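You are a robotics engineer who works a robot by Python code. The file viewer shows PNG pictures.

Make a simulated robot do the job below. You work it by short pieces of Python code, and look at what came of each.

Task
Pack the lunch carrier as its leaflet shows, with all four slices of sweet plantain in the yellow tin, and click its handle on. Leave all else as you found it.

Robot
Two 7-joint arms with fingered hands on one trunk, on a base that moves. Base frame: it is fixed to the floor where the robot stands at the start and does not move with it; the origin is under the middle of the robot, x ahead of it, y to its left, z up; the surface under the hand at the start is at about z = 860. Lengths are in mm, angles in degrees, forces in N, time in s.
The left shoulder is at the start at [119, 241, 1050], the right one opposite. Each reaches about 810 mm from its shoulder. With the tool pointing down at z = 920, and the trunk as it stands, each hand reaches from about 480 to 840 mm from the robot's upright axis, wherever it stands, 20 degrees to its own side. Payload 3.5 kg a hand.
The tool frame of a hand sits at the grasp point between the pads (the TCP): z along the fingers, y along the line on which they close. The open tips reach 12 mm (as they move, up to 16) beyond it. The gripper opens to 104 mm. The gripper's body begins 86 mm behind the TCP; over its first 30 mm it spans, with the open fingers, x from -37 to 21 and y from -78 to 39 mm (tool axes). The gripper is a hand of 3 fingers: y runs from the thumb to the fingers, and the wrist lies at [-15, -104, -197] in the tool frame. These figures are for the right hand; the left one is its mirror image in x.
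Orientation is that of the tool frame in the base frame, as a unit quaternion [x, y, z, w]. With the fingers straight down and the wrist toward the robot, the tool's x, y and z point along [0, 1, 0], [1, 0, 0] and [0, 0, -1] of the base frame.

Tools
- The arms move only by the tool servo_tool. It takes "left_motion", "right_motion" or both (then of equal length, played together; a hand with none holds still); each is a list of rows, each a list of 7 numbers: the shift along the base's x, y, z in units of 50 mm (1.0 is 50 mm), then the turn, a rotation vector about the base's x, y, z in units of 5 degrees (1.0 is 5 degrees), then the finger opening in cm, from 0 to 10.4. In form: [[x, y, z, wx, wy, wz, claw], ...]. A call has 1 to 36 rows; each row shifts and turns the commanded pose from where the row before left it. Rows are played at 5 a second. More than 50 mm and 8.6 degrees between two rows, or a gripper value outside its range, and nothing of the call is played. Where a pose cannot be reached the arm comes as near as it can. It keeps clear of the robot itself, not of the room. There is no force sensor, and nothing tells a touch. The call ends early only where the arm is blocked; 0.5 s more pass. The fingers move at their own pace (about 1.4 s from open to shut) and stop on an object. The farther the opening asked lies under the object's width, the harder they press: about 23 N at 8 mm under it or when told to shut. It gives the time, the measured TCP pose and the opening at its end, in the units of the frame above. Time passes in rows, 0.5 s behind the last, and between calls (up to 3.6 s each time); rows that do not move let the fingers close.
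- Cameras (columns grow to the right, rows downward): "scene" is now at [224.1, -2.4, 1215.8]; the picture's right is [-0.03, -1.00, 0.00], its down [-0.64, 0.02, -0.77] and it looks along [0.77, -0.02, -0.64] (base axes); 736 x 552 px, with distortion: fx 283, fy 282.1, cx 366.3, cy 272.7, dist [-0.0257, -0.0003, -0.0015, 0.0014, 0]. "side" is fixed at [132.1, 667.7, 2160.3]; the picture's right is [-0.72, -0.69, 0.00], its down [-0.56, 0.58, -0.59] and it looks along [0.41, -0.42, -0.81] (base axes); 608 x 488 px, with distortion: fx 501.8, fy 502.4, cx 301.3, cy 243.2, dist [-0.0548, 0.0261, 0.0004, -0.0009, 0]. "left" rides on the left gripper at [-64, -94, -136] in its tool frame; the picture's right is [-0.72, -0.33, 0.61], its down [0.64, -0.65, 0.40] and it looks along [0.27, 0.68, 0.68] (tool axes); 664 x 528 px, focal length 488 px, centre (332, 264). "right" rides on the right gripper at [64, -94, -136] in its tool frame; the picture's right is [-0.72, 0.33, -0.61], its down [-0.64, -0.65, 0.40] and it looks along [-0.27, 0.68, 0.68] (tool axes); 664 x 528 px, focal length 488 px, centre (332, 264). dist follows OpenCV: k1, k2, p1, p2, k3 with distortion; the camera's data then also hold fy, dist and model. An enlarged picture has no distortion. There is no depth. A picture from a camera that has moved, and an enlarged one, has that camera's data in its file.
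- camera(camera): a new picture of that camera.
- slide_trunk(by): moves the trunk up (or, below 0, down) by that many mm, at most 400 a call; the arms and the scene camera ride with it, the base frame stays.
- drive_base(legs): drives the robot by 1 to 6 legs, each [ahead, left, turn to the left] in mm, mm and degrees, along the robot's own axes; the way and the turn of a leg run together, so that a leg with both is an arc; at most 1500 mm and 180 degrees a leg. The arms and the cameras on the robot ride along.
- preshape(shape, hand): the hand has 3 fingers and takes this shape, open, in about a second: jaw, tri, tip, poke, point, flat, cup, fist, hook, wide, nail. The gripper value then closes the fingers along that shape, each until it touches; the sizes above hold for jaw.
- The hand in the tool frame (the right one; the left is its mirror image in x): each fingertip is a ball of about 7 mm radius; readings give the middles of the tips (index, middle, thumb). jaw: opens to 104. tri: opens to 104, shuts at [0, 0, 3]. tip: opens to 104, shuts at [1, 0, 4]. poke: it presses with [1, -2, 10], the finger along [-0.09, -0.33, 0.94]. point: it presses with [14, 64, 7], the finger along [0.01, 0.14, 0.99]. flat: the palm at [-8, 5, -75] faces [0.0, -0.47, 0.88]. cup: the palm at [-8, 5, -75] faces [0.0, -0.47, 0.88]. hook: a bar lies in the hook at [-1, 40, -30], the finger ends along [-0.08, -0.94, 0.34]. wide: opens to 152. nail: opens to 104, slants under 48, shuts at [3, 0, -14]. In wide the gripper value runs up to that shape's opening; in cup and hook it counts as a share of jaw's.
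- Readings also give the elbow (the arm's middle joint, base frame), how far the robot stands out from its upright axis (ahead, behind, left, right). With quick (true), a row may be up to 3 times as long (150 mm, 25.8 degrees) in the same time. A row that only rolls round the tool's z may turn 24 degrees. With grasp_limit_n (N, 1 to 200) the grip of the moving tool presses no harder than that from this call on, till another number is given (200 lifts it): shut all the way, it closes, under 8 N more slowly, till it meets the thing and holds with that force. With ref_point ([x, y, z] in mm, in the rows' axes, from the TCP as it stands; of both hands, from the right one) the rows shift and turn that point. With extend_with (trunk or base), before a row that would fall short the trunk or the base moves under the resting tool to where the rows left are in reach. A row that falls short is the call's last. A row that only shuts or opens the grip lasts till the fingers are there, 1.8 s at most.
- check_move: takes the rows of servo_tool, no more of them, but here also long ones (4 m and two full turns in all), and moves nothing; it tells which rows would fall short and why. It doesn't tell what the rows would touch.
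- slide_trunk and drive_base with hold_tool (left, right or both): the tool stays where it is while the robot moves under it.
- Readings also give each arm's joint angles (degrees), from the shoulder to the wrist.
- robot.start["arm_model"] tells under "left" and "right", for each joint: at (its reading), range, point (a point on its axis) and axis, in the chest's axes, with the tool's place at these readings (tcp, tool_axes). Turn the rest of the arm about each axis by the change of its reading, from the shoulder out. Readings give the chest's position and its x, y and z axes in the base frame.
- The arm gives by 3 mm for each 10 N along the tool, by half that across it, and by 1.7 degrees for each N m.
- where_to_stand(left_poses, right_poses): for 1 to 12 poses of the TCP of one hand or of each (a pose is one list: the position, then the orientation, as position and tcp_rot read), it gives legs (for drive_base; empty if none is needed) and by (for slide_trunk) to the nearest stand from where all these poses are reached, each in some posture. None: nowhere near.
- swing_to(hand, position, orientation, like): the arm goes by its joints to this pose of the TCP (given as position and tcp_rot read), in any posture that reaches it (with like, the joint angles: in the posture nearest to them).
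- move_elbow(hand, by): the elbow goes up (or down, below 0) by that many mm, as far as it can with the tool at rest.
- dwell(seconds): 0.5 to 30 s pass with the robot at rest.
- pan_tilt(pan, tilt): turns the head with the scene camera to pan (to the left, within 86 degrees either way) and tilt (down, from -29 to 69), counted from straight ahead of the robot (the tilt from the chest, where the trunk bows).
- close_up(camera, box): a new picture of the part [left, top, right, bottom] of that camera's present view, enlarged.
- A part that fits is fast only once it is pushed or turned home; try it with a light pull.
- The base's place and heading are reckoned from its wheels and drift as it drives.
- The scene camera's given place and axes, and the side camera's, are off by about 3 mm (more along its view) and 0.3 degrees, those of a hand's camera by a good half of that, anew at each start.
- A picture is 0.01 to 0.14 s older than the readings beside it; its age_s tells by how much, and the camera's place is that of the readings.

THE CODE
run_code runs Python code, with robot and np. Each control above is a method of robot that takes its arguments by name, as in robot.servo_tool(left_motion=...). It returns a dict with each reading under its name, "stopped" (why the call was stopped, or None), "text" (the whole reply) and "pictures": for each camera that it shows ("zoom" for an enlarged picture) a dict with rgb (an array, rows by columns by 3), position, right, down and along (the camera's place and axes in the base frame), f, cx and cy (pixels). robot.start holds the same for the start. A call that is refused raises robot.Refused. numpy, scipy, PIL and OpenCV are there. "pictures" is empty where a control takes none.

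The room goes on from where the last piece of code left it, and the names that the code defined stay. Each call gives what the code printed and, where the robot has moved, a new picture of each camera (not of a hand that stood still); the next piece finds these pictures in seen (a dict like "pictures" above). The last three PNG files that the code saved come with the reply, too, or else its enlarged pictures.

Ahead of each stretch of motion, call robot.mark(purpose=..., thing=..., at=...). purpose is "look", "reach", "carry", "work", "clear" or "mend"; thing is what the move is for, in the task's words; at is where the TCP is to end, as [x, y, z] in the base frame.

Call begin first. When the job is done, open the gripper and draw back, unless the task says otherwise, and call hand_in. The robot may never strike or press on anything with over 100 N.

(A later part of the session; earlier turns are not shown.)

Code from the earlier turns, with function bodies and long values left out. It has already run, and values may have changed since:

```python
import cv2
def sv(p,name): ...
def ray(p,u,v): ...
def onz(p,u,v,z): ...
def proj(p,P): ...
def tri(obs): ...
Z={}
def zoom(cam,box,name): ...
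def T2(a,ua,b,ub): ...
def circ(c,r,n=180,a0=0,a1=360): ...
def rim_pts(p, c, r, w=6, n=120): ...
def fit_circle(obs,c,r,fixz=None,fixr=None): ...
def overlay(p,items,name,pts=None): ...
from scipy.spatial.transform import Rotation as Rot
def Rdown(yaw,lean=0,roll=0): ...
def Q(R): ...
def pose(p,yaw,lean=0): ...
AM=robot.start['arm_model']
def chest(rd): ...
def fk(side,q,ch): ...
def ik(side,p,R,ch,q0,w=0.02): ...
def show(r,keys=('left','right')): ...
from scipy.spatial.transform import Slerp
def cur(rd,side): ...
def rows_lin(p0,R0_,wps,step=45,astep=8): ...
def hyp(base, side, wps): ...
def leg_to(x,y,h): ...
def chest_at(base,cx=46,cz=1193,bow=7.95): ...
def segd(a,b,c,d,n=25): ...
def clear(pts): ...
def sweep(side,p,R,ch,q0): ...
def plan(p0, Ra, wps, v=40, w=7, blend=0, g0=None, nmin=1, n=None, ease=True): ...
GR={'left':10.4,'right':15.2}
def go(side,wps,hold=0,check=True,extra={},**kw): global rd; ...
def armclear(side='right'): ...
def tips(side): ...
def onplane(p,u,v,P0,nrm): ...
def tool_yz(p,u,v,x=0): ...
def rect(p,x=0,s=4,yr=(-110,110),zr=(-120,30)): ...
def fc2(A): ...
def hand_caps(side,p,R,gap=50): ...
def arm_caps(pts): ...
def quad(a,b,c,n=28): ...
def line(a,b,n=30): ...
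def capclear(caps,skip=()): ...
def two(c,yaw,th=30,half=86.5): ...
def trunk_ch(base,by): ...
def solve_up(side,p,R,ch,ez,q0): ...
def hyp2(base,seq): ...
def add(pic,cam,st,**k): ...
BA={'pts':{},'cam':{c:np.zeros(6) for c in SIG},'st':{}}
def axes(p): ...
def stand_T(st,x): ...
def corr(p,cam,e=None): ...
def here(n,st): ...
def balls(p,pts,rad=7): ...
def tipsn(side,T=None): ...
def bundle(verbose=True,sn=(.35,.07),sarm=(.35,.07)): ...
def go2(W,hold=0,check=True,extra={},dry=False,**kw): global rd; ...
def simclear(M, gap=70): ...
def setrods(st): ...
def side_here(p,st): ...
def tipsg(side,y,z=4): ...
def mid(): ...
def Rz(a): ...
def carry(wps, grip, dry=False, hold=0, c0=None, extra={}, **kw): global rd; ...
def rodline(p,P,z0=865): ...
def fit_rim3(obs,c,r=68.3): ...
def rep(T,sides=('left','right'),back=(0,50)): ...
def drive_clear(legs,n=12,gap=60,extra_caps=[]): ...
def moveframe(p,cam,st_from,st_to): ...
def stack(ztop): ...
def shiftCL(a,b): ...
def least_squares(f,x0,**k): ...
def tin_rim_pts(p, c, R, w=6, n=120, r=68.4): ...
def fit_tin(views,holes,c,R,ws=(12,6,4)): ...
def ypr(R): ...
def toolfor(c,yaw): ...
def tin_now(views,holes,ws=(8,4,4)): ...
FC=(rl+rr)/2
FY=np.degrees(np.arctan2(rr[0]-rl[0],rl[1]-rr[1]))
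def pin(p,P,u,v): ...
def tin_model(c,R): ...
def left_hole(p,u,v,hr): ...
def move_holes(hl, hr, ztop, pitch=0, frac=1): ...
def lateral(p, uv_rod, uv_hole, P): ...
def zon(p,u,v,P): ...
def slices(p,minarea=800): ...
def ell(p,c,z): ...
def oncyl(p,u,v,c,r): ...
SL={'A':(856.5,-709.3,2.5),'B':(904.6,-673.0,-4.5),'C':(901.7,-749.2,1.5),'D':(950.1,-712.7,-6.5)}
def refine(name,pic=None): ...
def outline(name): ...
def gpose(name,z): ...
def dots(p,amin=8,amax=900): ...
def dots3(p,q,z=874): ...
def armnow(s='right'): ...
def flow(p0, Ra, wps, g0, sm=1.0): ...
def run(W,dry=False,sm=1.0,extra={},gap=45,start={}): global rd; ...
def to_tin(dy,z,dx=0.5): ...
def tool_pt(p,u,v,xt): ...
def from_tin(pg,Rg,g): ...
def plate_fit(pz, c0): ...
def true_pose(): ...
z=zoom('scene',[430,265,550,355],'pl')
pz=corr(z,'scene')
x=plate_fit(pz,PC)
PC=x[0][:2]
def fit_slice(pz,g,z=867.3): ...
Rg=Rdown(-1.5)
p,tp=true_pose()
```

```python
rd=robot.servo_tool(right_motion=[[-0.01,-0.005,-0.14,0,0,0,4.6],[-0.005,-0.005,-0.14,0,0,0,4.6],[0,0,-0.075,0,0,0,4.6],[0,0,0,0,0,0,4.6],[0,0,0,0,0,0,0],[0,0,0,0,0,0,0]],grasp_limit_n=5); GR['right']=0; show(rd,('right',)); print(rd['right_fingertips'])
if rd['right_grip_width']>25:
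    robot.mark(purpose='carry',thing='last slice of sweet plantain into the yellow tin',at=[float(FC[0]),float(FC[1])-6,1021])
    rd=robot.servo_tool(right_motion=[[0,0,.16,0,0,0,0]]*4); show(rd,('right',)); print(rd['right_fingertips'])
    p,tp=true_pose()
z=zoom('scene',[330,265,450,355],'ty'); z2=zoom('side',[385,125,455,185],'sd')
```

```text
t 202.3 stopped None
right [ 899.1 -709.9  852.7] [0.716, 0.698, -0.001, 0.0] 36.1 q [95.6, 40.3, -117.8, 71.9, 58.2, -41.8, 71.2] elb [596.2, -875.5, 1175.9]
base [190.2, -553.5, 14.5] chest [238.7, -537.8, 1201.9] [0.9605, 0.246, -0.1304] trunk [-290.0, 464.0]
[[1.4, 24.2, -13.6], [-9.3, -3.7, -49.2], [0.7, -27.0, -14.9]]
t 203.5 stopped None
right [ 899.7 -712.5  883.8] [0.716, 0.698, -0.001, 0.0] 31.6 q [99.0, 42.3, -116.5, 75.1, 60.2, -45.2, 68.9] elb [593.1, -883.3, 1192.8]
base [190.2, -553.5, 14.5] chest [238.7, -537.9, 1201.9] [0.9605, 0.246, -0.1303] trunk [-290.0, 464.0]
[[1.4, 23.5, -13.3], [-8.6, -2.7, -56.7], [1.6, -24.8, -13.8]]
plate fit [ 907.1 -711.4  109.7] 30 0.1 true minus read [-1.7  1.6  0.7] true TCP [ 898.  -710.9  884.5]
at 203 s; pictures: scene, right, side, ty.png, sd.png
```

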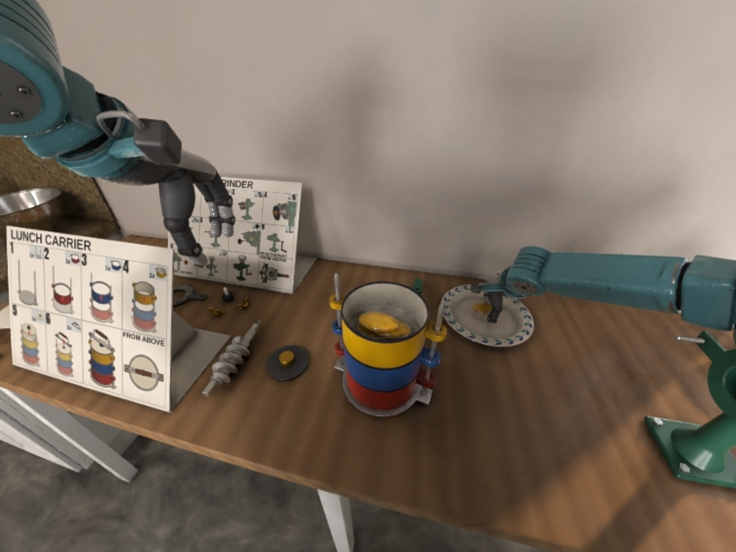

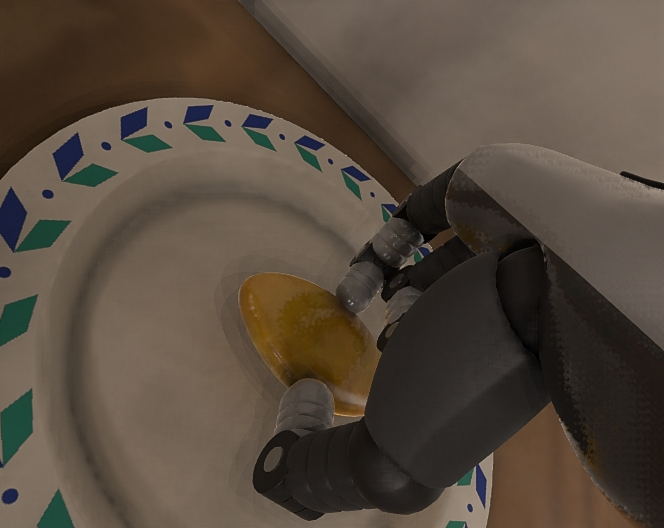

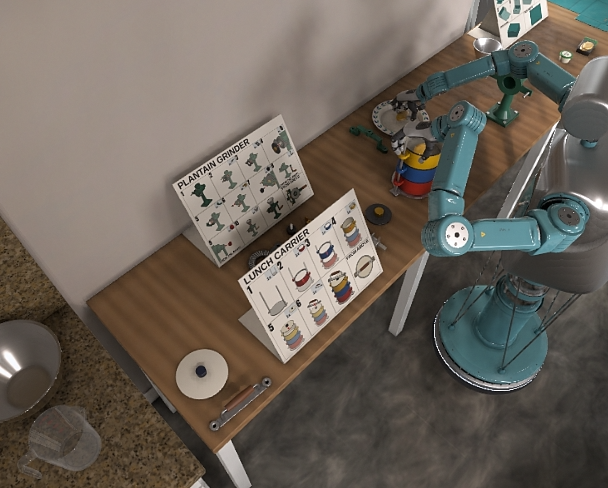

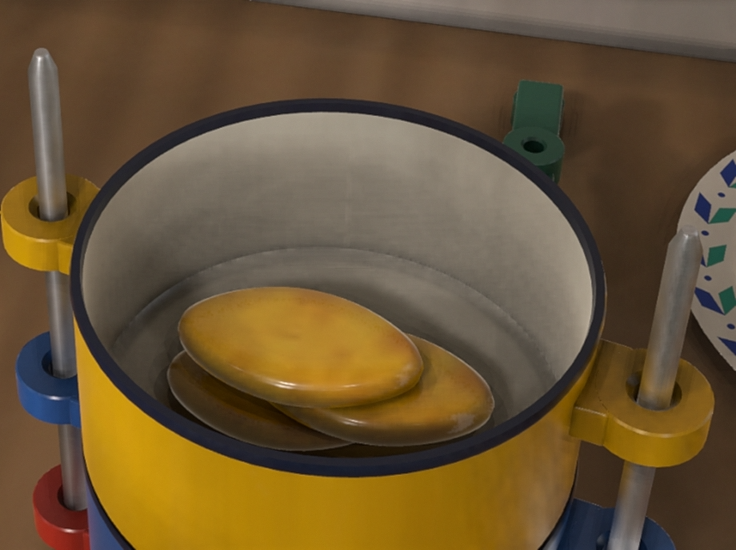

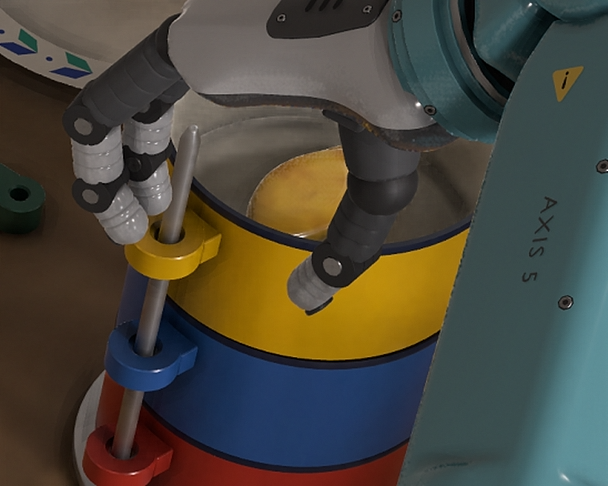

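```python
R_=Rdown(-2)
run({'right':to_tin(-3,1022)},start={'right':(899,-711,885.3)})
```

```text
t 207.6 stopped None
right [ 681.2 -484.7 1023.6] [0.718, 0.696, 0.002, 0.0] 32.2 q [120.0, 18.3, -108.1, 111.3, 70.1, -84.2, 110.9] elb [602.0, -765.0, 1293.5]
base [190.3, -553.5, 14.5] chest [239.5, -538.4, 1194.7] [0.9597, 0.2457, -0.1366] trunk [-290.0, 464.0]
right rows 19 target [ 681.  -484.7 1022. ] tips [[2.2, 21.5, -13.9], [-8.6, -2.7, -56.7], [2.3, -26.0, -14.5]]
at 208 s; pictures: scene, right, side
```

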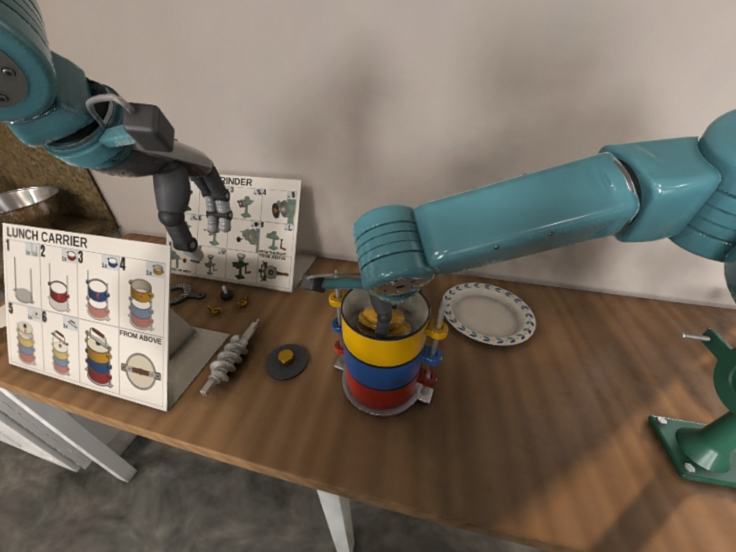

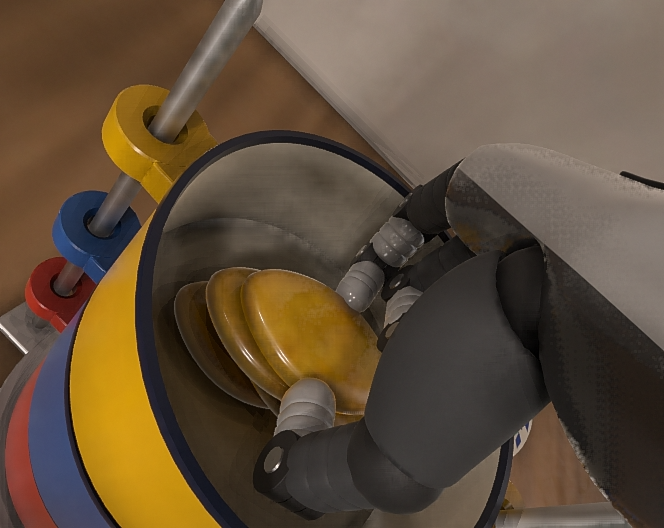

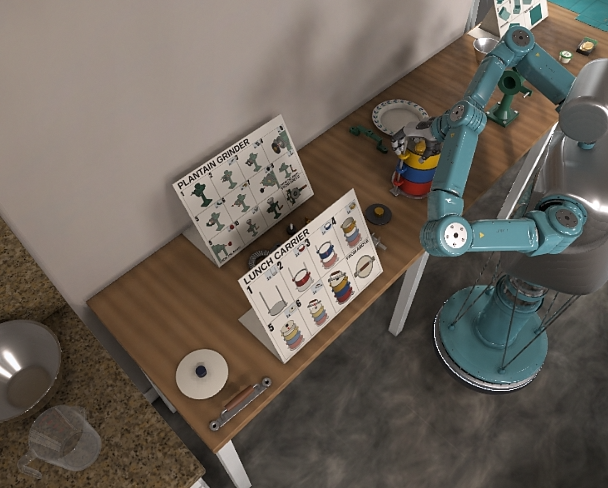

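```python
print({k:(v['rgb'].shape,np.round(v['position']).tolist()) for k,v in Z.items()})
z=zoom('side',[170,340,280,440],'lh')
print(here('knob',5),here('h1',5),here('h2',5))
print(BA['pts'])
z=zoom('scene',[0,215,180,420],'leaf')
```

```text
{'s_frame': ((550, 736, 3), [224.0, -2.0, 1216.0]), 's_lid': ((550, 736, 3), [224.0, -2.0, 1216.0]), 's_red': ((550, 736, 3), [224.0, -2.0, 1216.0]), 'd_frame': ((486, 608, 3), [132.0, 668.0, 2160.0]), 'd_red': ((486, 608, 3), [132.0, 668.0, 2160.0]), 'd_plate': ((486, 608, 3), [132.0, 668.0, 2160.0]), 'd_yel': ((486, 608, 3), [132.0, 668.0, 2160.0]), 'd_lid': ((486, 608, 3), [132.0, 668.0, 2160.0]), 's_leaf': ((550, 736, 3), [224.0, -2.0, 1216.0]), 'd_base': ((486, 608, 3), [132.0, 668.0, 2160.0]), 'd_grind': ((486, 608, 3), [132.0, 668.0, 2160.0]), 's2_frame': ((550, 736, 3), [160.0, -2.0, 1357.0]), 's2_blue': ((550, 736, 3), [160.0, -2.0, 1357.0]), 'd2_frame': ((486, 608, 3), [132.0, 668.0, 2160.0]), 'r_red': ((528, 664, 3), [635.0, -441.0, 1312.0]), 's3_red': ((550, 736, 3), [352.0, -294.0, 1360.0]), 's3_frame': ((550, 736, 3), [352.0, -294.0, 1360.0]), 'r_red2': ((528, 664, 3), [816.0, -313.0, 1164.0]), 's4_red': ((550, 736, 3), [351.0, -295.0, 1362.0]), 'd4_red': ((486, 608, 3), [132.0, 668.0, 2160.0]), 'r_red3': ((528, 664, 3), [813.0, -312.0, 1070.0]), 'd5_hand': ((486, 608, 3), [132.0, 668.0, 2160.0]), 'r_rim1': ((528, 664, 3), [813.0, -312.0, 1070.0]), 'r_rim2': ((528, 664, 3), [813.0, -312.0, 1070.0]), 's5_blue': ((550, 736, 3), [351.0, -295.0, 1362.0]), 's6_red': ((550, 736, 3), [350.0, -294.0, 1362.0]), 'd6_red': ((486, 608, 3), [132.0, 668.0, 2160.0]), 's7_red': ((550, 736, 3), [351.0, -294.0, 1362.0]), 'd7_red': ((486, 608, 3), [132.0, 668.0, 2160.0]), 's8_red': ((550, 736, 3), [350.0, -294.0, 1365.0]), 's9': ((550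, 736, 3), [353.0, -490.0, 1366.0]), 'l9': ((528, 664, 3), [560.0, -346.0, 1315.0]), 'r9': ((528, 664, 3), [755.0, -629.0, 1178.0]), 's9b': ((550, 736, 3), [353.0, -490.0, 1366.0]), 'd9': ((486, 608, 3), [132.0, 668.0, 2160.0]), 's9g': ((550, 736, 3), [353.0, -490.0, 1366.0]), 'rf': ((528, 664, 3), [755.0, -629.0, 1178.0]), 'lf': ((528, 664, 3), [560.0, -346.0, 1315.0]), 'sfR': ((550, 736, 3), [353.0, -490.0, 1366.0]), 'sfL': ((550, 736, 3), [353.0, -490.0, 1366.0]), 'l10': ((528, 664, 3), [730.0, -315.0, 1105.0]), 'r10': ((528, 664, 3), [806.0, -550.0, 1106.0]), 's10': ((550, 736, 3), [352.0, -490.0, 1369.0]), 'l11': ((528, 664, 3), [740.0, -336.0, 1061.0]), 'r11': ((528, 664, 3), [801.0, -528.0, 1062.0]), 's11': ((550, 736, 3), [352.0, -490.0, 1366.0]), 'l12': ((528, 664, 3), [740.0, -336.0, 1061.0]), 'r12': ((528, 664, 3), [799.0, -526.0, 1060.0]), 's12': ((550, 736, 3), [353.0, -490.0, 1366.0]), 'l13': ((528, 664, 3), [741.0, -335.0, 1102.0]), 'r13': ((528, 664, 3), [802.0, -526.0, 1100.0]), 's13': ((550, 736, 3), [354.0, -489.0, 1366.0]), 'l14': ((528, 664, 3), [606.0, -359.0, 1281.0]), 'r14': ((528, 664, 3), [566.0, -553.0, 1278.0]), 's14': ((550, 736, 3), [353.0, -490.0, 1367.0]), 'l15': ((528, 664, 3), [608.0, -358.0, 1251.0]), 'r15': ((528, 664, 3), [563.0, -554.0, 1255.0]), 's15': ((550, 736, 3), [353.0, -490.0, 1367.0]), 's16': ((550, 736, 3), [352.0, -490.0, 1370.0]), 's17': ((550, 736, 3), [353.0, -489.0, 1363.0]), 'd17': ((486, 608, 3), [132.0, 668.0, 2160.0]), 's18': ((550, 736, 3), [266.0, -615.0, 1371.0]), 's19': ((550, 736, 3), [266.0, -615.0, 1371.0]), 'r19': ((528, 664, 3), [469.0, -821.0, 1161.0]), 'l19': ((528, 664, 3), [453.0, -483.0, 1158.0]), 's20': ((550, 736, 3), [266.0, -615.0, 1371.0]), 'd20': ((486, 608, 3), [132.0, 668.0, 2160.0]), 'r21': ((528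, 664, 3), [590.0, -749.0, 1055.0]), 's22': ((550, 736, 3), [268.0, -615.0, 1367.0]), 'r22': ((528, 664, 3), [467.0, -714.0, 1055.0]), 's23': ((550, 736, 3), [268.0, -615.0, 1367.0]), 'r23': ((528, 664, 3), [462.0, -728.0, 1056.0]), 'l23': ((528, 664, 3), [462.0, -547.0, 1104.0]), 'l24': ((528, 664, 3), [468.0, -570.0, 1062.0]), 'r24': ((528, 664, 3), [468.0, -767.0, 1060.0]), 'l25': ((528, 664, 3), [466.0, -570.0, 1059.0]), 'r25': ((528, 664, 3), [470.0, -768.0, 1060.0]), 'l26': ((528, 664, 3), [467.0, -570.0, 1100.0]), 'r26': ((528, 664, 3), [469.0, -768.0, 1103.0]), 'l27': ((528, 664, 3), [605.0, -356.0, 1275.0]), 'r27': ((528, 664, 3), [565.0, -550.0, 1273.0]), 's27': ((550, 736, 3), [267.0, -615.0, 1370.0]), 'l28': ((528, 664, 3), [604.0, -359.0, 1250.0]), 'r28': ((528, 664, 3), [563.0, -552.0, 1251.0]), 's29': ((550, 736, 3), [266.0, -615.0, 1372.0]), 'd29': ((486, 608, 3), [132.0, 668.0, 2160.0]), 'd30': ((486, 608, 3), [132.0, 668.0, 2160.0]), 'r31': ((528, 664, 3), [525.0, -700.0, 1326.0]), 'l31': ((528, 664, 3), [516.0, -363.0, 1318.0]), 's31': ((550, 736, 3), [266.0, -615.0, 1372.0]), 'l32': ((528, 664, 3), [586.0, 486.0, 1319.0]), 's32': ((550, 736, 3), [347.0, 222.0, 1372.0]), 's32l': ((550, 736, 3), [347.0, 222.0, 1372.0]), 'l33': ((528, 664, 3), [701.0, 419.0, 1076.0]), 'l34': ((528, 664, 3), [712.0, 398.0, 1012.0]), 'l35': ((528, 664, 3), [714.0, 402.0, 1047.0]), 's35': ((550, 736, 3), [347.0, 224.0, 1371.0]), 'd35': ((486, 608, 3), [132.0, 668.0, 2160.0]), 'l36': ((528, 664, 3), [714.0, 402.0, 1047.0]), 'l37': ((528, 664, 3), [535.0, 353.0, 1301.0]), 's38': ((550, 736, 3), [347.0, 224.0, 1370.0]), 'd38': ((486, 608, 3), [132.0, 668.0, 2160.0]), 'l38': ((528, 664, 3), [535.0, 353.0, 1301.0]), 'l39': ((528, 664, 3), [492.0, -341.0, 1301.0]), 's40': ((550,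 736, 3), [347.0, -516.0, 1370.0]), 'd40': ((486, 608, 3), [132.0, 668.0, 2160.0]), 's40y': ((550, 736, 3), [347.0, -516.0, 1370.0]), 'r40': ((528, 664, 3), [620.0, -513.0, 1327.0]), 'l40': ((528, 664, 3), [492.0, -341.0, 1301.0]), 'l41': ((528, 664, 3), [459.0, -506.0, 1244.0]), 's41': ((550, 736, 3), [346.0, -517.0, 1374.0]), 'd41': ((486, 608, 3), [132.0, 668.0, 2160.0]), 'l42': ((528, 664, 3), [463.0, -502.0, 1200.0]), 's42': ((550, 736, 3), [346.0, -517.0, 1374.0]), 'd42': ((486, 608, 3), [132.0, 668.0, 2160.0]), 'l43': ((528, 664, 3), [462.0, -503.0, 1174.0]), 's43': ((550, 736, 3), [346.0, -517.0, 1374.0]), 'd43': ((486, 608, 3), [132.0, 668.0, 2160.0]), 'l44': ((528, 664, 3), [463.0, -501.0, 1120.0]), 's44': ((550, 736, 3), [347.0, -517.0, 1371.0]), 'd44': ((486, 608, 3), [132.0, 668.0, 2160.0]), 's45': ((550, 736, 3), [348.0, -516.0, 1366.0]), 'r45': ((528, 664, 3), [763.0, -644.0, 1193.0]), 's45p': ((550, 736, 3), [348.0, -516.0, 1366.0]), 'd46': ((486, 608, 3), [132.0, 668.0, 2160.0]), 'r46': ((528, 664, 3), [763.0, -644.0, 1193.0]), 'd47': ((486, 608, 3), [132.0, 668.0, 2160.0]), 'r47': ((528, 664, 3), [758.0, -649.0, 1034.0]), 's47': ((550, 736, 3), [348.0, -516.0, 1367.0]), 'r48': ((528, 664, 3), [758.0, -651.0, 1024.0]), 's48': ((550, 736, 3), [348.0, -516.0, 1366.0]), 'd48': ((486, 608, 3), [132.0, 668.0, 2160.0]), 'r49': ((528, 664, 3), [804.0, -604.0, 992.0]), 'd49': ((486, 608, 3), [132.0, 668.0, 2160.0]), 'r50': ((528, 664, 3), [806.0, -604.0, 991.0]), 'r51': ((528, 664, 3), [806.0, -604.0, 1022.0]), 'd51': ((486, 608, 3), [132.0, 668.0, 2160.0]), 'ty': ((550, 736, 3), [346.0, -517.0, 1372.0]), 'pl': ((550, 736, 3), [346.0, -517.0, 1372.0]), 'sd': ((486, 608, 3), [132.0, 668.0, 2160.0])}
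[700.6 476.9 886.7] [571.8 548.  871.2] [554.5 376.8 871.2]
{'bL': array([ 703.7, -628.6,  914.9]), 'bR': array([ 676.6, -798.6,  915.1]), 'gf': array([1004.3, -519.2,  876.6]), 'gm': array([ 927. , -519.1,  909.6]), 'gn': array([ 848.8, -517.8,  875.7]), 'h1': array([545.6, 559.4, 871.2]), 'h2': array([532.1, 387.9, 871.2]), 'knob': array([675.9, 491.3, 886.7]), 'r0L': array([ 894.7, -251.9,  915. ]), 'r0R': array([ 950.3, -414.7,  915.1]), 'r1L': array([ 831.7, -312.1,  915. ]), 'r1R': array([ 886. , -475.4,  915. ]), 'rLb': array([ 694.9, -383.2,  868.4]), 'rLt': array([ 695.1, -383.3, 1100.5]), 'rRb': array([ 659.9, -551.6,  868.4]), 'rRt': array([ 659.8, -551.7, 1100.4]), 'yL': array([925.2, 496.3, 915. ]), 'yR': array([877.2, 330.9, 915. ])}
at 208 s; pictures: lh.png, leaf.png
```

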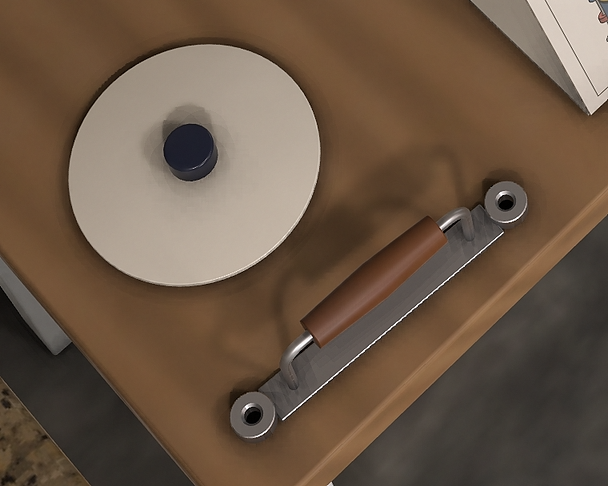

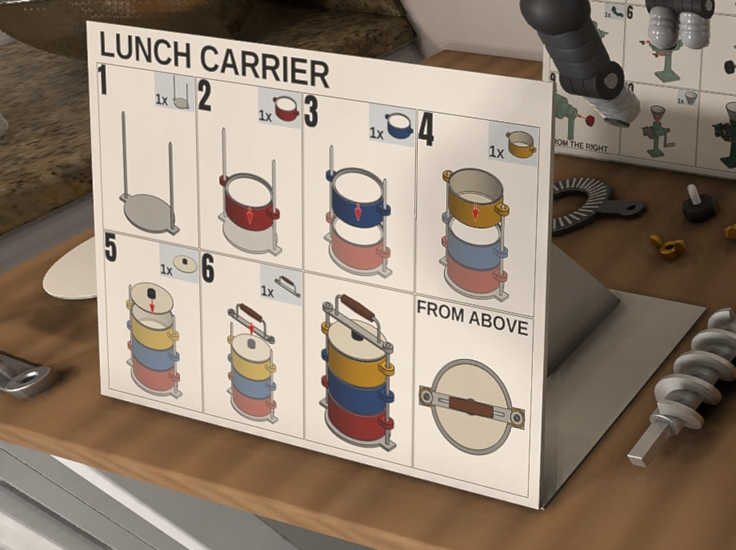

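```python
for k in ('s32l','s_lid','l32'): sv(Z[k],k+'.png')
```

```text
at 208 s; pictures: s32l.png, s_lid.png, l32.png
```

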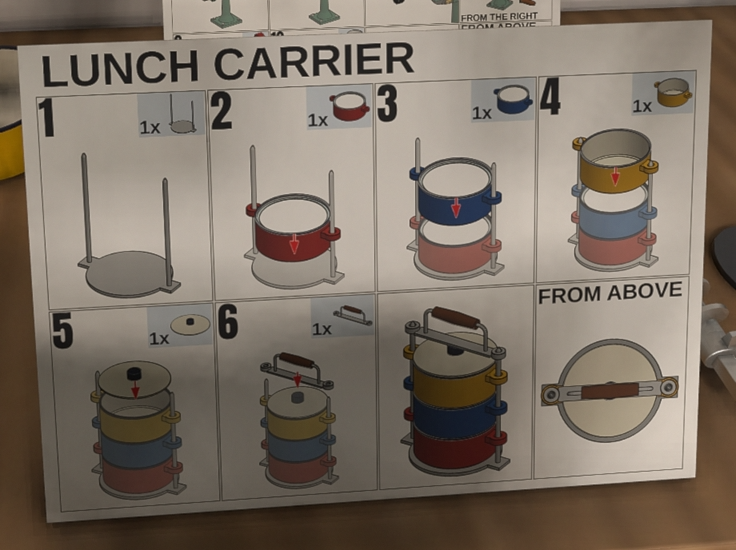

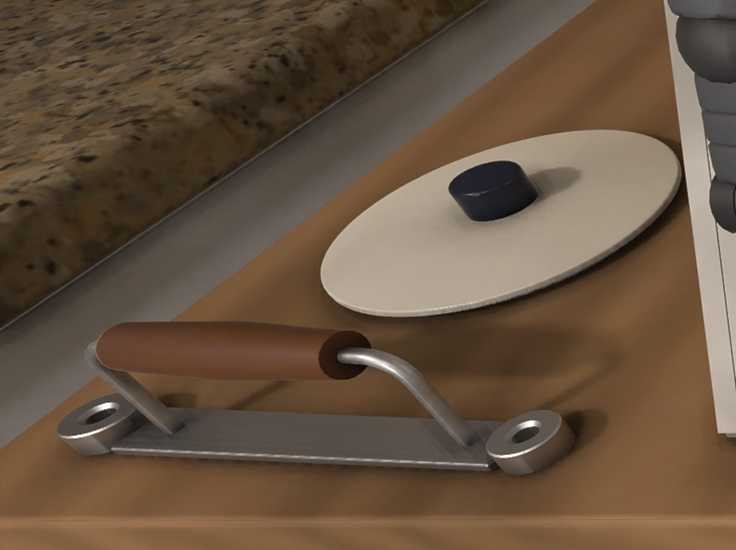

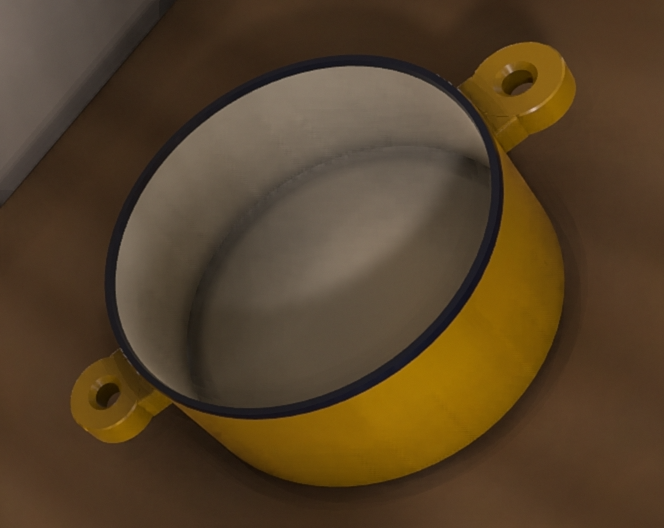

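```python
ps=corr(Z['s_lid'],'scene'); pd=corr(Z['lh'],'side')
h1,h2,kn=BA['pts']['h1'],BA['pts']['h2'],BA['pts']['knob']
u_=(h1-h2)/np.linalg.norm(h1-h2); n_=np.cross(u_,[0,0,1]); hc=(h1+h2)/2; print(hc,u_,n_,np.degrees(np.arctan2(n_[1],n_[0])))
def onh(p,u,v,off=0):
    o,d=ray(p,u,v); t=((hc+n_*off-o)@n_)/(d@n_); X=o+d*t; return np.array([(X-hc)@u_,X[2]])
for nm,uv in dict(rollR=(343,356),rollTop=(230,321),rollBot=(230,379),footR=(466,441),footL=(173,428),h1=(100,411),h2=(528,431)).items(): print(nm,onh(ps,*uv))
for nm,uv in dict(rollR=(436,229),rollL=(311,333),h1=(252,414),h2=(506,202)).items(): print('side',nm,onh(pd,*uv))
print(tri([(ps,343,356),(pd,436,229)]))
# bar edges, ring size
for uv in [(115,449),(490,465),(185,408),(485,420)]:
    X=onz(ps,*uv,863.5); print('bar',(X-hc)@u_,(X-hc)@n_)
overlay(ps,[circ(h1,13,40),circ(h2,13,40),circ(h1,5,20),circ(h2,5,20),circ([*h2[:2],860],13,40),circ(kn,13,40),circ([*kn[:2],872],13,40),circ([*kn[:2],871],70,120)],'a.png')
overlay(pd,[circ(h1,13,40),circ(h2,13,40),circ(h1,5,20),circ(h2,5,20),circ(kn,13,40),circ([*kn[:2],872],13,40),circ([*kn[:2],871],70,120)],'b.png')
sv(Z['s32'],'c.png')
```

```text
[538.9 473.7 871.2] [0.1 1.  0. ] [ 1.  -0.1  0. ] -4.469767369310945
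rollR [-40.3 910.8]
rollTop [ -9.3 926.6]
rollBot [ 14.1 895.9]
footR [-58.7 865.7]
footL [ 60.2 866. ]
h1 [ 83.3 874.4]
h2 [-88.  873.2]
side rollR [-40.8 910.1]
side rollL [ 41.7 910.5]
side h1 [ 86.3 870.9]
side h2 [-85.8 868.8]
(array([535.4, 433.1, 911. ]), [0.0, 0.0])
bar 76.29510604558038 -9.322127312936194
bar -74.339950458339 -9.174382078127854
bar 69.71785754972993 12.250109022669285
bar -55.05853078174794 12.517692496261605
at 208 s; pictures: a.png, b.png, c.png
```

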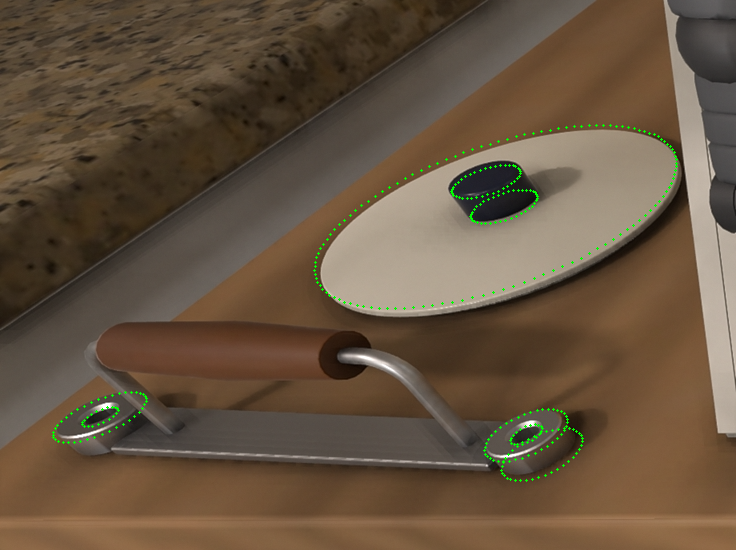

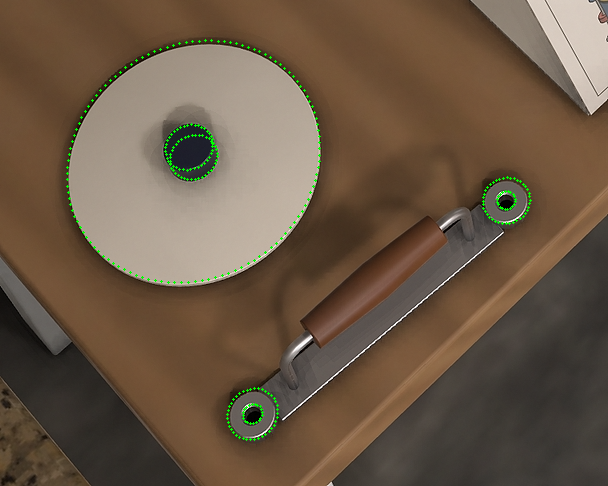

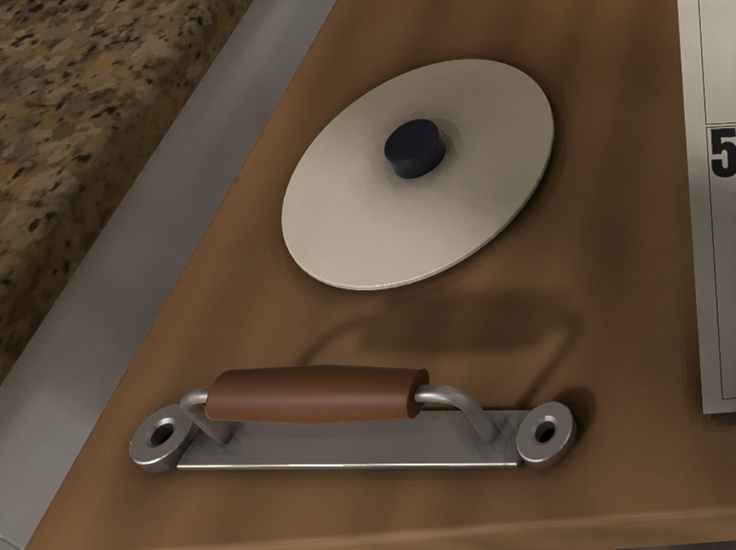

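```python
KN=here('knob',5); H1=here('h1',5); H2=here('h2',5); HC=(H1+H2)/2; HY=np.degrees(np.arctan2(*(H1-H2)[[1,0]]))-90
print(KN,HC,HY)
for base in [(110,330,14.5),(80,330,14.5),(60,380,14.5),(90,300,14.5)]:
    print(base)
    print(' R',hyp(base,'right',[((KN[0],KN[1],1195),Rdown(30),5),((KN[0],KN[1],883),Rdown(30),5)]).split('\n')[0])
    print(' L',hyp(base,'left',[((HC[0],HC[1],1205),Rdown(HY),5),((HC[0],HC[1],910),Rdown(HY),5)]).split('\n')[0])
for base in [(150,-600,14.5),(120,-600,14.5),(190,-553,14.5)]:
    print(base)
    print(' R',hyp(base,'right',[((FC[0],FC[1],1195),Rdown(30),5),((FC[0],FC[1],1075),Rdown(30),5)]).split('\n')[0])
    print(' L',hyp(base,'left',[((FC[0],FC[1],1205),Rdown(FY),5),((FC[0],FC[1],1125),Rdown(FY),5)]).split('\n')[0])
```

```text
[700.6 476.9 886.7] [563.1 462.4 871.2] -5.7618684690582285
(110, 330, 14.5)
 R every row is in reach
 L left hand would fall short: row 2 (row 2: the arm would meet the other arm; short by 181.0 mm and 0.0 degrees; another posture of the arm reaches the last pose; with extend_with the robot looks for a place from which the rows are in reach)
(80, 330, 14.5)
 R every row is in reach
 L left hand would fall short: row 2 (row 2: the arm would meet the other arm; short by 209.0 mm and 0.0 degrees; another posture of the arm reaches the last pose; with extend_with the robot looks for a place from which the rows are in reach)
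(60, 380, 14.5)
 R every row is in reach
 L left hand would fall short: row 2 (row 2: the arm would meet the other arm; short by 226.0 mm and 0.0 degrees; the last pose is in reach with the trunk moved by 100.0 mm; with extend_with the robot looks for a place from which the rows are in reach)
(90, 300, 14.5)
 R every row is in reach
 L left hand would fall short: row 2 (row 2: the arm would meet the other arm; short by 109.0 mm and 0.0 degrees; another posture of the arm reaches the last pose; with extend_with the robot looks for a place from which the rows are in reach)
(150, -600, 14.5)
 R every row is in reach
 L every row is in reach
(120, -600, 14.5)
 R every row is in reach
 L every row is in reach
(190, -553, 14.5)
 R every row is in reach
 L left hand would fall short: row 2 (row 2: the arm would meet the other arm; short by 40.0 mm and 0.0 degrees; the last pose is in reach with the trunk moved by -100.0 mm; with extend_with the robot looks for a place from which the rows are in reach)
at 208 s; pictures: scene, side
```

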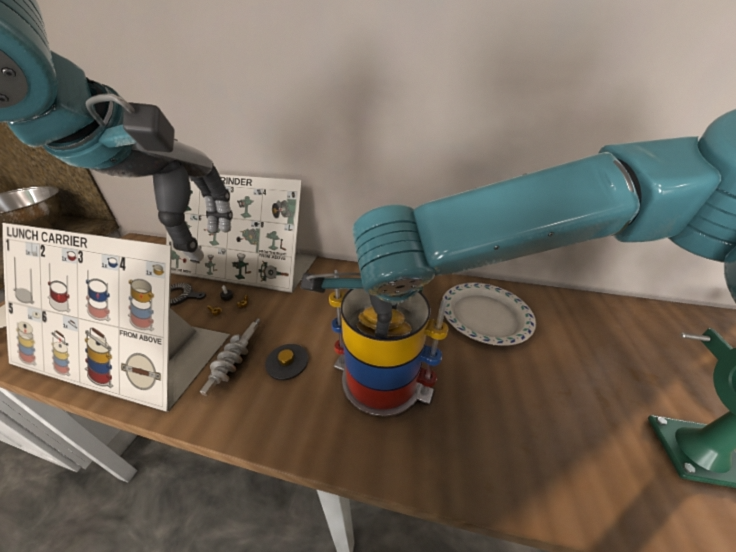

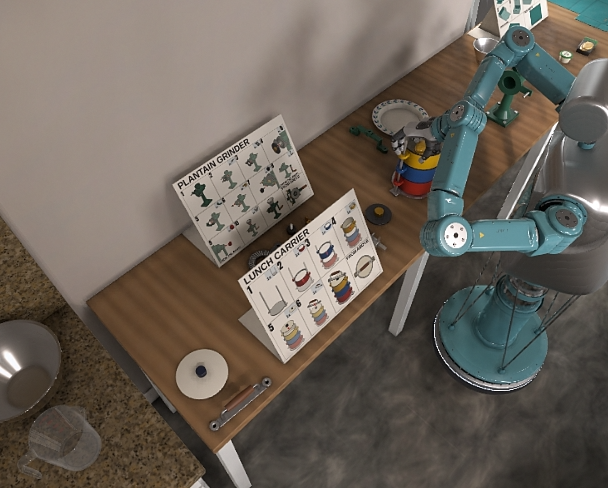

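```python
def rob(x,y,z,b=None):
    b=rd['robot x, y, heading'] if b is None else b
    return np.array([b[0],b[1],0])+Rz(b[2])@[x,y,z]
TR=rob(520,-190,1200); print(TR)
robot.mark(purpose='clear',thing='last slice of sweet plantain in the yellow tin',at=[float(a) for a in TR])
w=[((FC[0]+1,FC[1]-3,1095),Rdown(-2),4.3,22),((700,-505,1160),Rdown(8),5.0,32),(TR,Rdown(28),6.0,32)]
GR['right']=4.3
run({'right':w},dry=True)
rd=robot.servo_tool(right_motion=[[0,0,0,0,0,0,4.3]]); show(rd,('right',))
run({'right':w})
z=zoom('scene',[330,265,450,355],'ty')
```

```text
[ 741.3 -607.3 1200. ]
12 rows every row is in reach
right {'rodL': 61, 'rodR': 44, 'leaf1': 291, 'leaf2': 353, 'grinder': 129, 'wall': 281, 'pins': 174, 'stack': 9, 'jug': 1137} q [130.  47. -93. 103.  91. -78.  44.] elbow [ 554. -915. 1311.]
[[681.0, -485.0, 1029.0], [681.0, -485.0, 1044.0], [681.0, -485.0, 1064.0], [682.0, -485.0, 1084.0], [686.0, -489.0, 1107.0], [693.0, -497.0, 1134.0], [701.0, -510.0, 1156.0], [710.0, -531.0, 1170.0], [721.0, -556.0, 1180.0], [731.0, -582.0, 1190.0], [739.0, -601.0, 1197.0], [741.0, -607.0, 1200.0]]
t 208.9 stopped None
right [ 681.5 -483.7 1021.2] [0.719, 0.696, 0.001, 0.001] 43.5 q [119.8, 18.2, -108.3, 111.3, 70.0, -84.1, 111.0] elb [604.5, -764.5, 1294.6]
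base [190.2, -553.5, 14.5] chest [239.8, -538.2, 1194.7] [0.9596, 0.2457, -0.1369] trunk [-290.0, 464.0]
t 211.8 stopped None
right [ 742.5 -607.5 1199.7] [0.518, 0.855, 0.005, 0.0] 59.9 q [130.9, 47.7, -93.8, 103.0, 91.0, -77.6, 44.3] elb [552.7, -918.9, 1311.5]
base [190.3, -553.5, 14.5] chest [239.9, -538.1, 1195.0] [0.9596, 0.2458, -0.1368] trunk [-290.0, 464.0]
right rows 12 target [ 741.3 -607.3 1200. ] tips [[-0.1, 37.3, -5.3], [-9.3, -3.9, -48.0], [0.3, -37.0, -5.9]]
at 212 s; pictures: scene, right, side, ty.png
```

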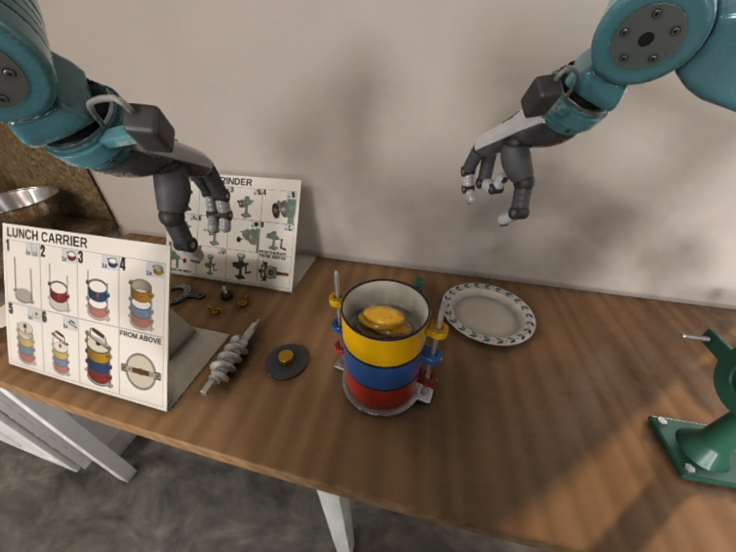

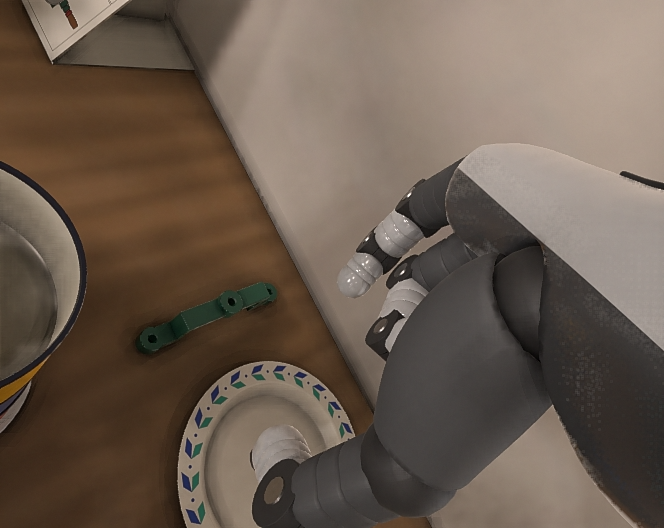

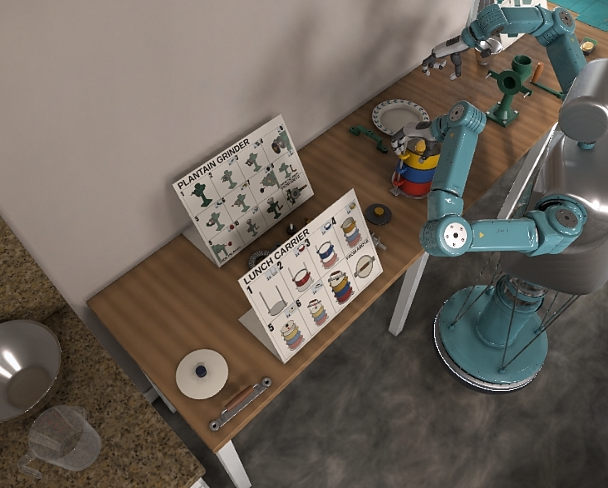

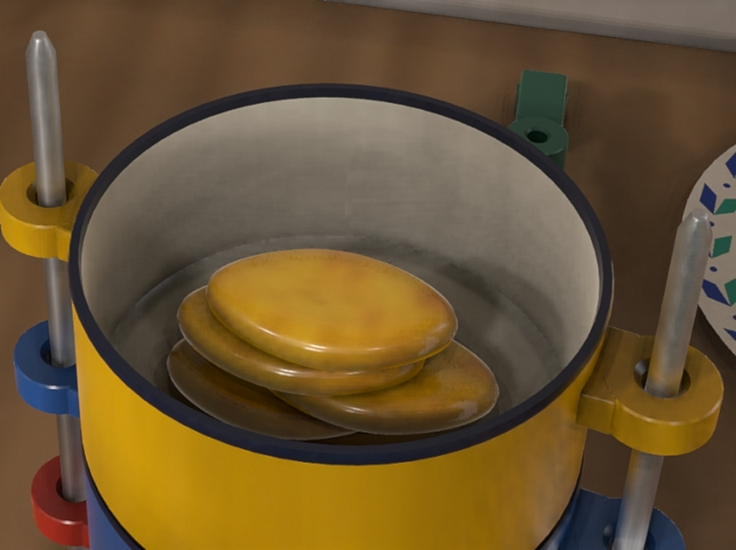

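```python
for base in [(110,330,14.5),(90,300,14.5),(80,270,14.5),(90,240,20)]:
    print(base)
    print(' R',hyp(base,'right',[((KN[0],KN[1],1100),Rdown(30),5),((KN[0],KN[1],883),Rdown(30),5)]).split('\n')[0])
    print(' L',hyp(base,'left',[((HC[0],HC[1],1100),Rdown(HY),5),((HC[0],HC[1],910),Rdown(HY),5)]).split('\n')[0])
    ch=chest_at(base,52,1195,7.9)
    for s,P,R in (('right',[KN[0],KN[1],883],Rdown(30)),('left',[HC[0],HC[1],910],Rdown(HY))):
        q=np.array(rd[s+'_joint angles']); ch_=chest(rd)
        p0,Ra=cur(rd,s); b0=rd['robot x, y, heading']; p0=rob(*(Rz(-b0[2])@(p0-[b0[0],b0[1],0])),base); Ra=Rz(base[2]-b0[2])@Ra
        sl=Slerp([0,1],Rot.from_matrix([Ra,R]))
        for t in np.linspace(0,1,12): q,e=ik(s,p0+(np.array(P)-p0)*t,sl(t).as_matrix(),ch,q,w=0.01)
        pp=fk(s,q,ch)[2]; print('  ',s,q.round(),round(e,1),pp[3].round(),{k:v for k,v in capclear(arm_caps(pp)+hand_caps(s,np.array(P),R,50)).items() if v<200})
print(AM['left']['range'])
sdp=moveframe(seen['side'],'side',0,5)
overlay(sdp,[circ([90,300,0],240,90),circ([190,-553,0],240,90)],'a.png')
```

```text
(110, 330, 14.5)
 R every row is in reach
 L every row is in reach
   right [  95.   12. -108.   76.   56.  -51.   67.] 0.0 [ 539.  158. 1169.] {'leaf1': 39}
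   left [ 78.  25. -85. 114.  38. -80.  69.] 0.0 [ 354.  746. 1097.] {'leaf1': 126}
(90, 300, 14.5)
 R every row is in reach
 L every row is in reach
   right [  94.    4. -107.   62.   62.  -48.   59.] 0.0 [ 510.  166. 1162.] {'leaf1': 47}
   left [ 77.  29. -83. 111.  40. -76.  64.] 0.0 [ 323.  732. 1098.] {'leaf1': 126}
(80, 270, 14.5)
 R every row is in reach
 L every row is in reach
   right [  92.   -4. -106.   48.   67.  -47.   52.] 0.0 [ 485.  176. 1153.] {'leaf1': 52}
   left [ 77.  32. -81. 109.  41. -73.  59.] 0.0 [ 301.  717. 1100.] {'leaf1': 126}
(90, 240, 20)
 R every row is in reach
 L every row is in reach
   right [  93.    1. -107.   54.   63.  -49.   60.] 0.0 [ 514.  164. 1158.] {'leaf1': 45}
   left [ 77.  30. -81. 106.  44. -69.  53.] 0.0 [ 276.  698. 1099.] {'leaf1': 126}
[[-66.0, 170.0], [-23.0, 147.0], [-147.0, 147.0], [2.0, 144.0], [-164.0, 164.0], [-115.0, 115.0], [-172.0, 172.0]]
at 212 s; pictures: scene, side, a.png
```

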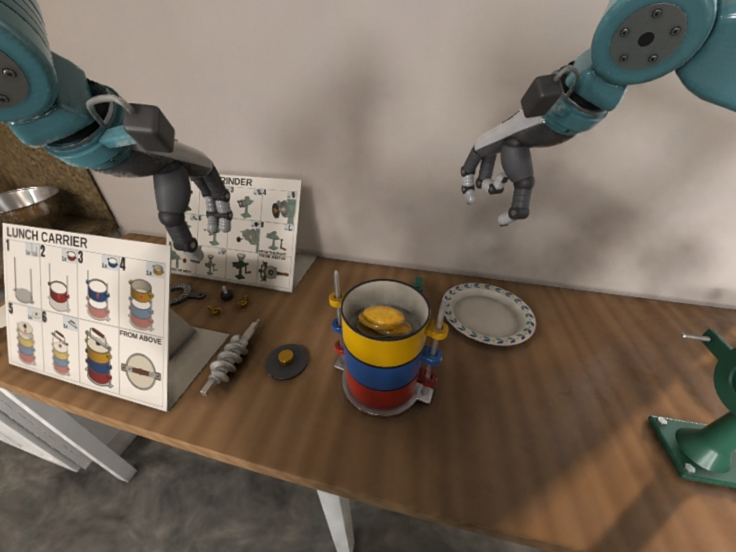

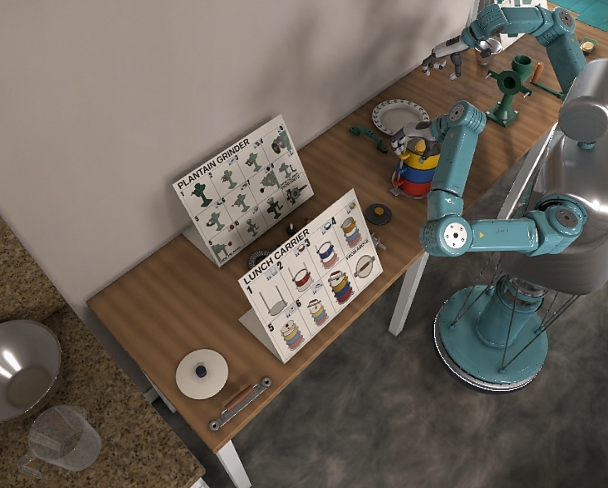

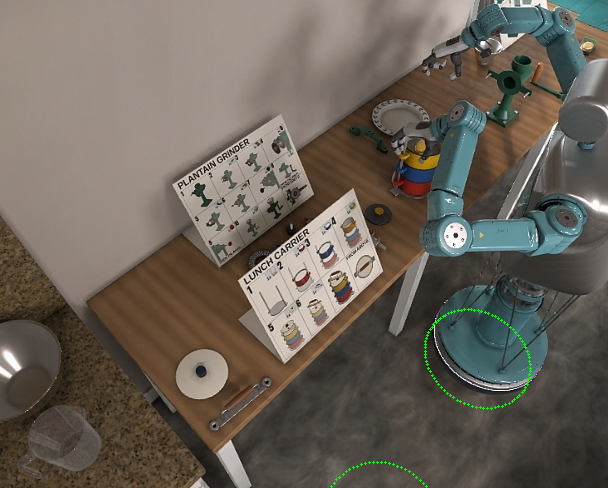

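```python
def forecast(base,s,P,R,gap=50):
    ch=chest_at(base,52,1195,7.9); q=np.array(rd[s+'_joint angles'])
    p0,Ra=cur(rd,s); b0=rd['robot x, y, heading']; p0=rob(*(Rz(-b0[2])@(p0-[b0[0],b0[1],0])),base); Ra=Rz(base[2]-b0[2])@Ra
    sl=Slerp([0,1],Rot.from_matrix([Ra,R]))
    for t in np.linspace(0,1,12): q,e=ik(s,p0+(np.array(P)-p0)*t,sl(t).as_matrix(),ch,q,w=0.01)
    pp=fk(s,q,ch)[2]; print('  ',s,q.round(),round(e,1),pp[3].round(),{k:v for k,v in capclear(arm_caps(pp)+hand_caps(s,np.array(P),R,gap)).items() if v<200})
for base in [(90,330,14.5),(60,380,14.5),(60,400,5),(50,350,10)]:
    print(base)
    print(' L',hyp(base,'left',[((KN[0],KN[1],1100),Rdown(-10),5),((KN[0],KN[1],883),Rdown(-10),5)]).split('\n')[0])
    print(' R',hyp(base,'right',[((HC[0],HC[1],1000),Rdown(HY),5),((HC[0],HC[1],910),Rdown(HY),5)]).split('\n')[0])
    forecast(base,'left',[KN[0],KN[1],883],Rdown(-10)); forecast(base,'right',[HC[0],HC[1],910],Rdown(HY))
for base in [(130,-600,14.5),(130,-520,14.5),(120,-540,5),(120,-480,0)]:
    print(base)
    print(' L',hyp(base,'left',[((FC[0],FC[1],1195),Rdown(-10),5),((FC[0],FC[1],1075),Rdown(-10),5)]).split('\n')[0])
    print(' R',hyp(base,'right',[((FC[0],FC[1],1205),Rdown(FY),5),((FC[0],FC[1],1125),Rdown(FY),5)]).split('\n')[0])
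    forecast(base,'left',[FC[0],FC[1],1075],Rdown(-10)); forecast(base,'right',[FC[0],FC[1],1130],Rdown(FY))
```

```text
(90, 330, 14.5)
 L every row is in reach
 R every row is in reach
   left [ 79.   9. -81.  66.  49. -57.  38.] 0.0 [ 373.  672. 1100.] {'leaf1': 108, 'jug': 197}
   right [ 102.    3. -111.   98.   58.  -87.  121.] 0.0 [ 510.  201. 1205.] {'leaf1': 119}
(60, 380, 14.5)
 L every row is in reach
 R every row is in reach
   left [ 81.  -5. -81.  46.  51. -53.  33.] 0.0 [ 360.  650. 1110.] {'leaf1': 108, 'jug': 197}
   right [ 102.   13. -111.  103.   55.  -85.  117.] 0.0 [ 491.  198. 1205.] {'leaf1': 119}
(60, 400, 5)
 L every row is in reach
 R every row is in reach
   left [ 80.  11. -81.  65.  46. -59.  46.] 0.0 [ 395.  699. 1102.] {'leaf1': 108, 'jug': 185}
   right [ 102.    5. -110.   96.   55.  -80.  111.] 0.0 [ 454.  195. 1203.] {'leaf1': 119}
(50, 350, 10)
 L every row is in reach
 R every row is in reach
   left [ 80.   7. -79.  55.  51. -55.  34.] 0.0 [ 364.  657. 1106.] {'leaf1': 108, 'jug': 197}
   right [ 101.    2. -110.   90.   57.  -81.  112.] 0.0 [ 457.  194. 1201.] {'leaf1': 119}
(130, -600, 14.5)
 L every row is in reach
 R every row is in reach
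   left [ 97.  13. -73.  87.  60. -82.  47.] 0.0 [ 419. -234. 1194.] {'rodL': 62, 'rodR': 72, 'stack': 28}
   right [ 126.    5. -103.   79.   83.  -92.   98.] 0.0 [ 521. -747. 1329.] {'rodL': 76, 'rodR': 72, 'stack': 67}
(130, -520, 14.5)
 L every row is in reach
 R every row is in reach
   left [ 99.   1. -75.  80.  58. -82.  53.] 0.0 [ 438. -218. 1204.] {'rodL': 62, 'rodR': 72, 'stack': 28}
   right [ 128.   21. -103.   96.   81.  -92.   99.] 0.0 [ 528. -748. 1333.] {'rodL': 76, 'rodR': 72, 'stack': 67}
(120, -540, 5)
 L every row is in reach
 R every row is in reach
   left [ 97.  17. -73.  92.  58. -86.  56.] 0.0 [ 461. -208. 1195.] {'rodL': 62, 'rodR': 72, 'leaf1': 186, 'stack': 28}
   right [ 125.    3. -101.   77.   82.  -87.   91.] 0.0 [ 482. -736. 1326.] {'rodL': 76, 'rodR': 72, 'stack': 67}
(120, -480, 0)
 L every row is in reach
 R every row is in reach
   left [ 98.  14. -75.  91.  56. -89.  62.] 0.0 [ 491. -194. 1199.] {'rodL': 62, 'rodR': 72, 'leaf1': 158, 'stack': 28}
   right [ 125.    7. -101.   82.   81.  -85.   87.] 0.0 [ 463. -729. 1327.] {'rodL': 76, 'rodR': 72, 'stack': 67}
at 212 s; pictures: scene, side
```

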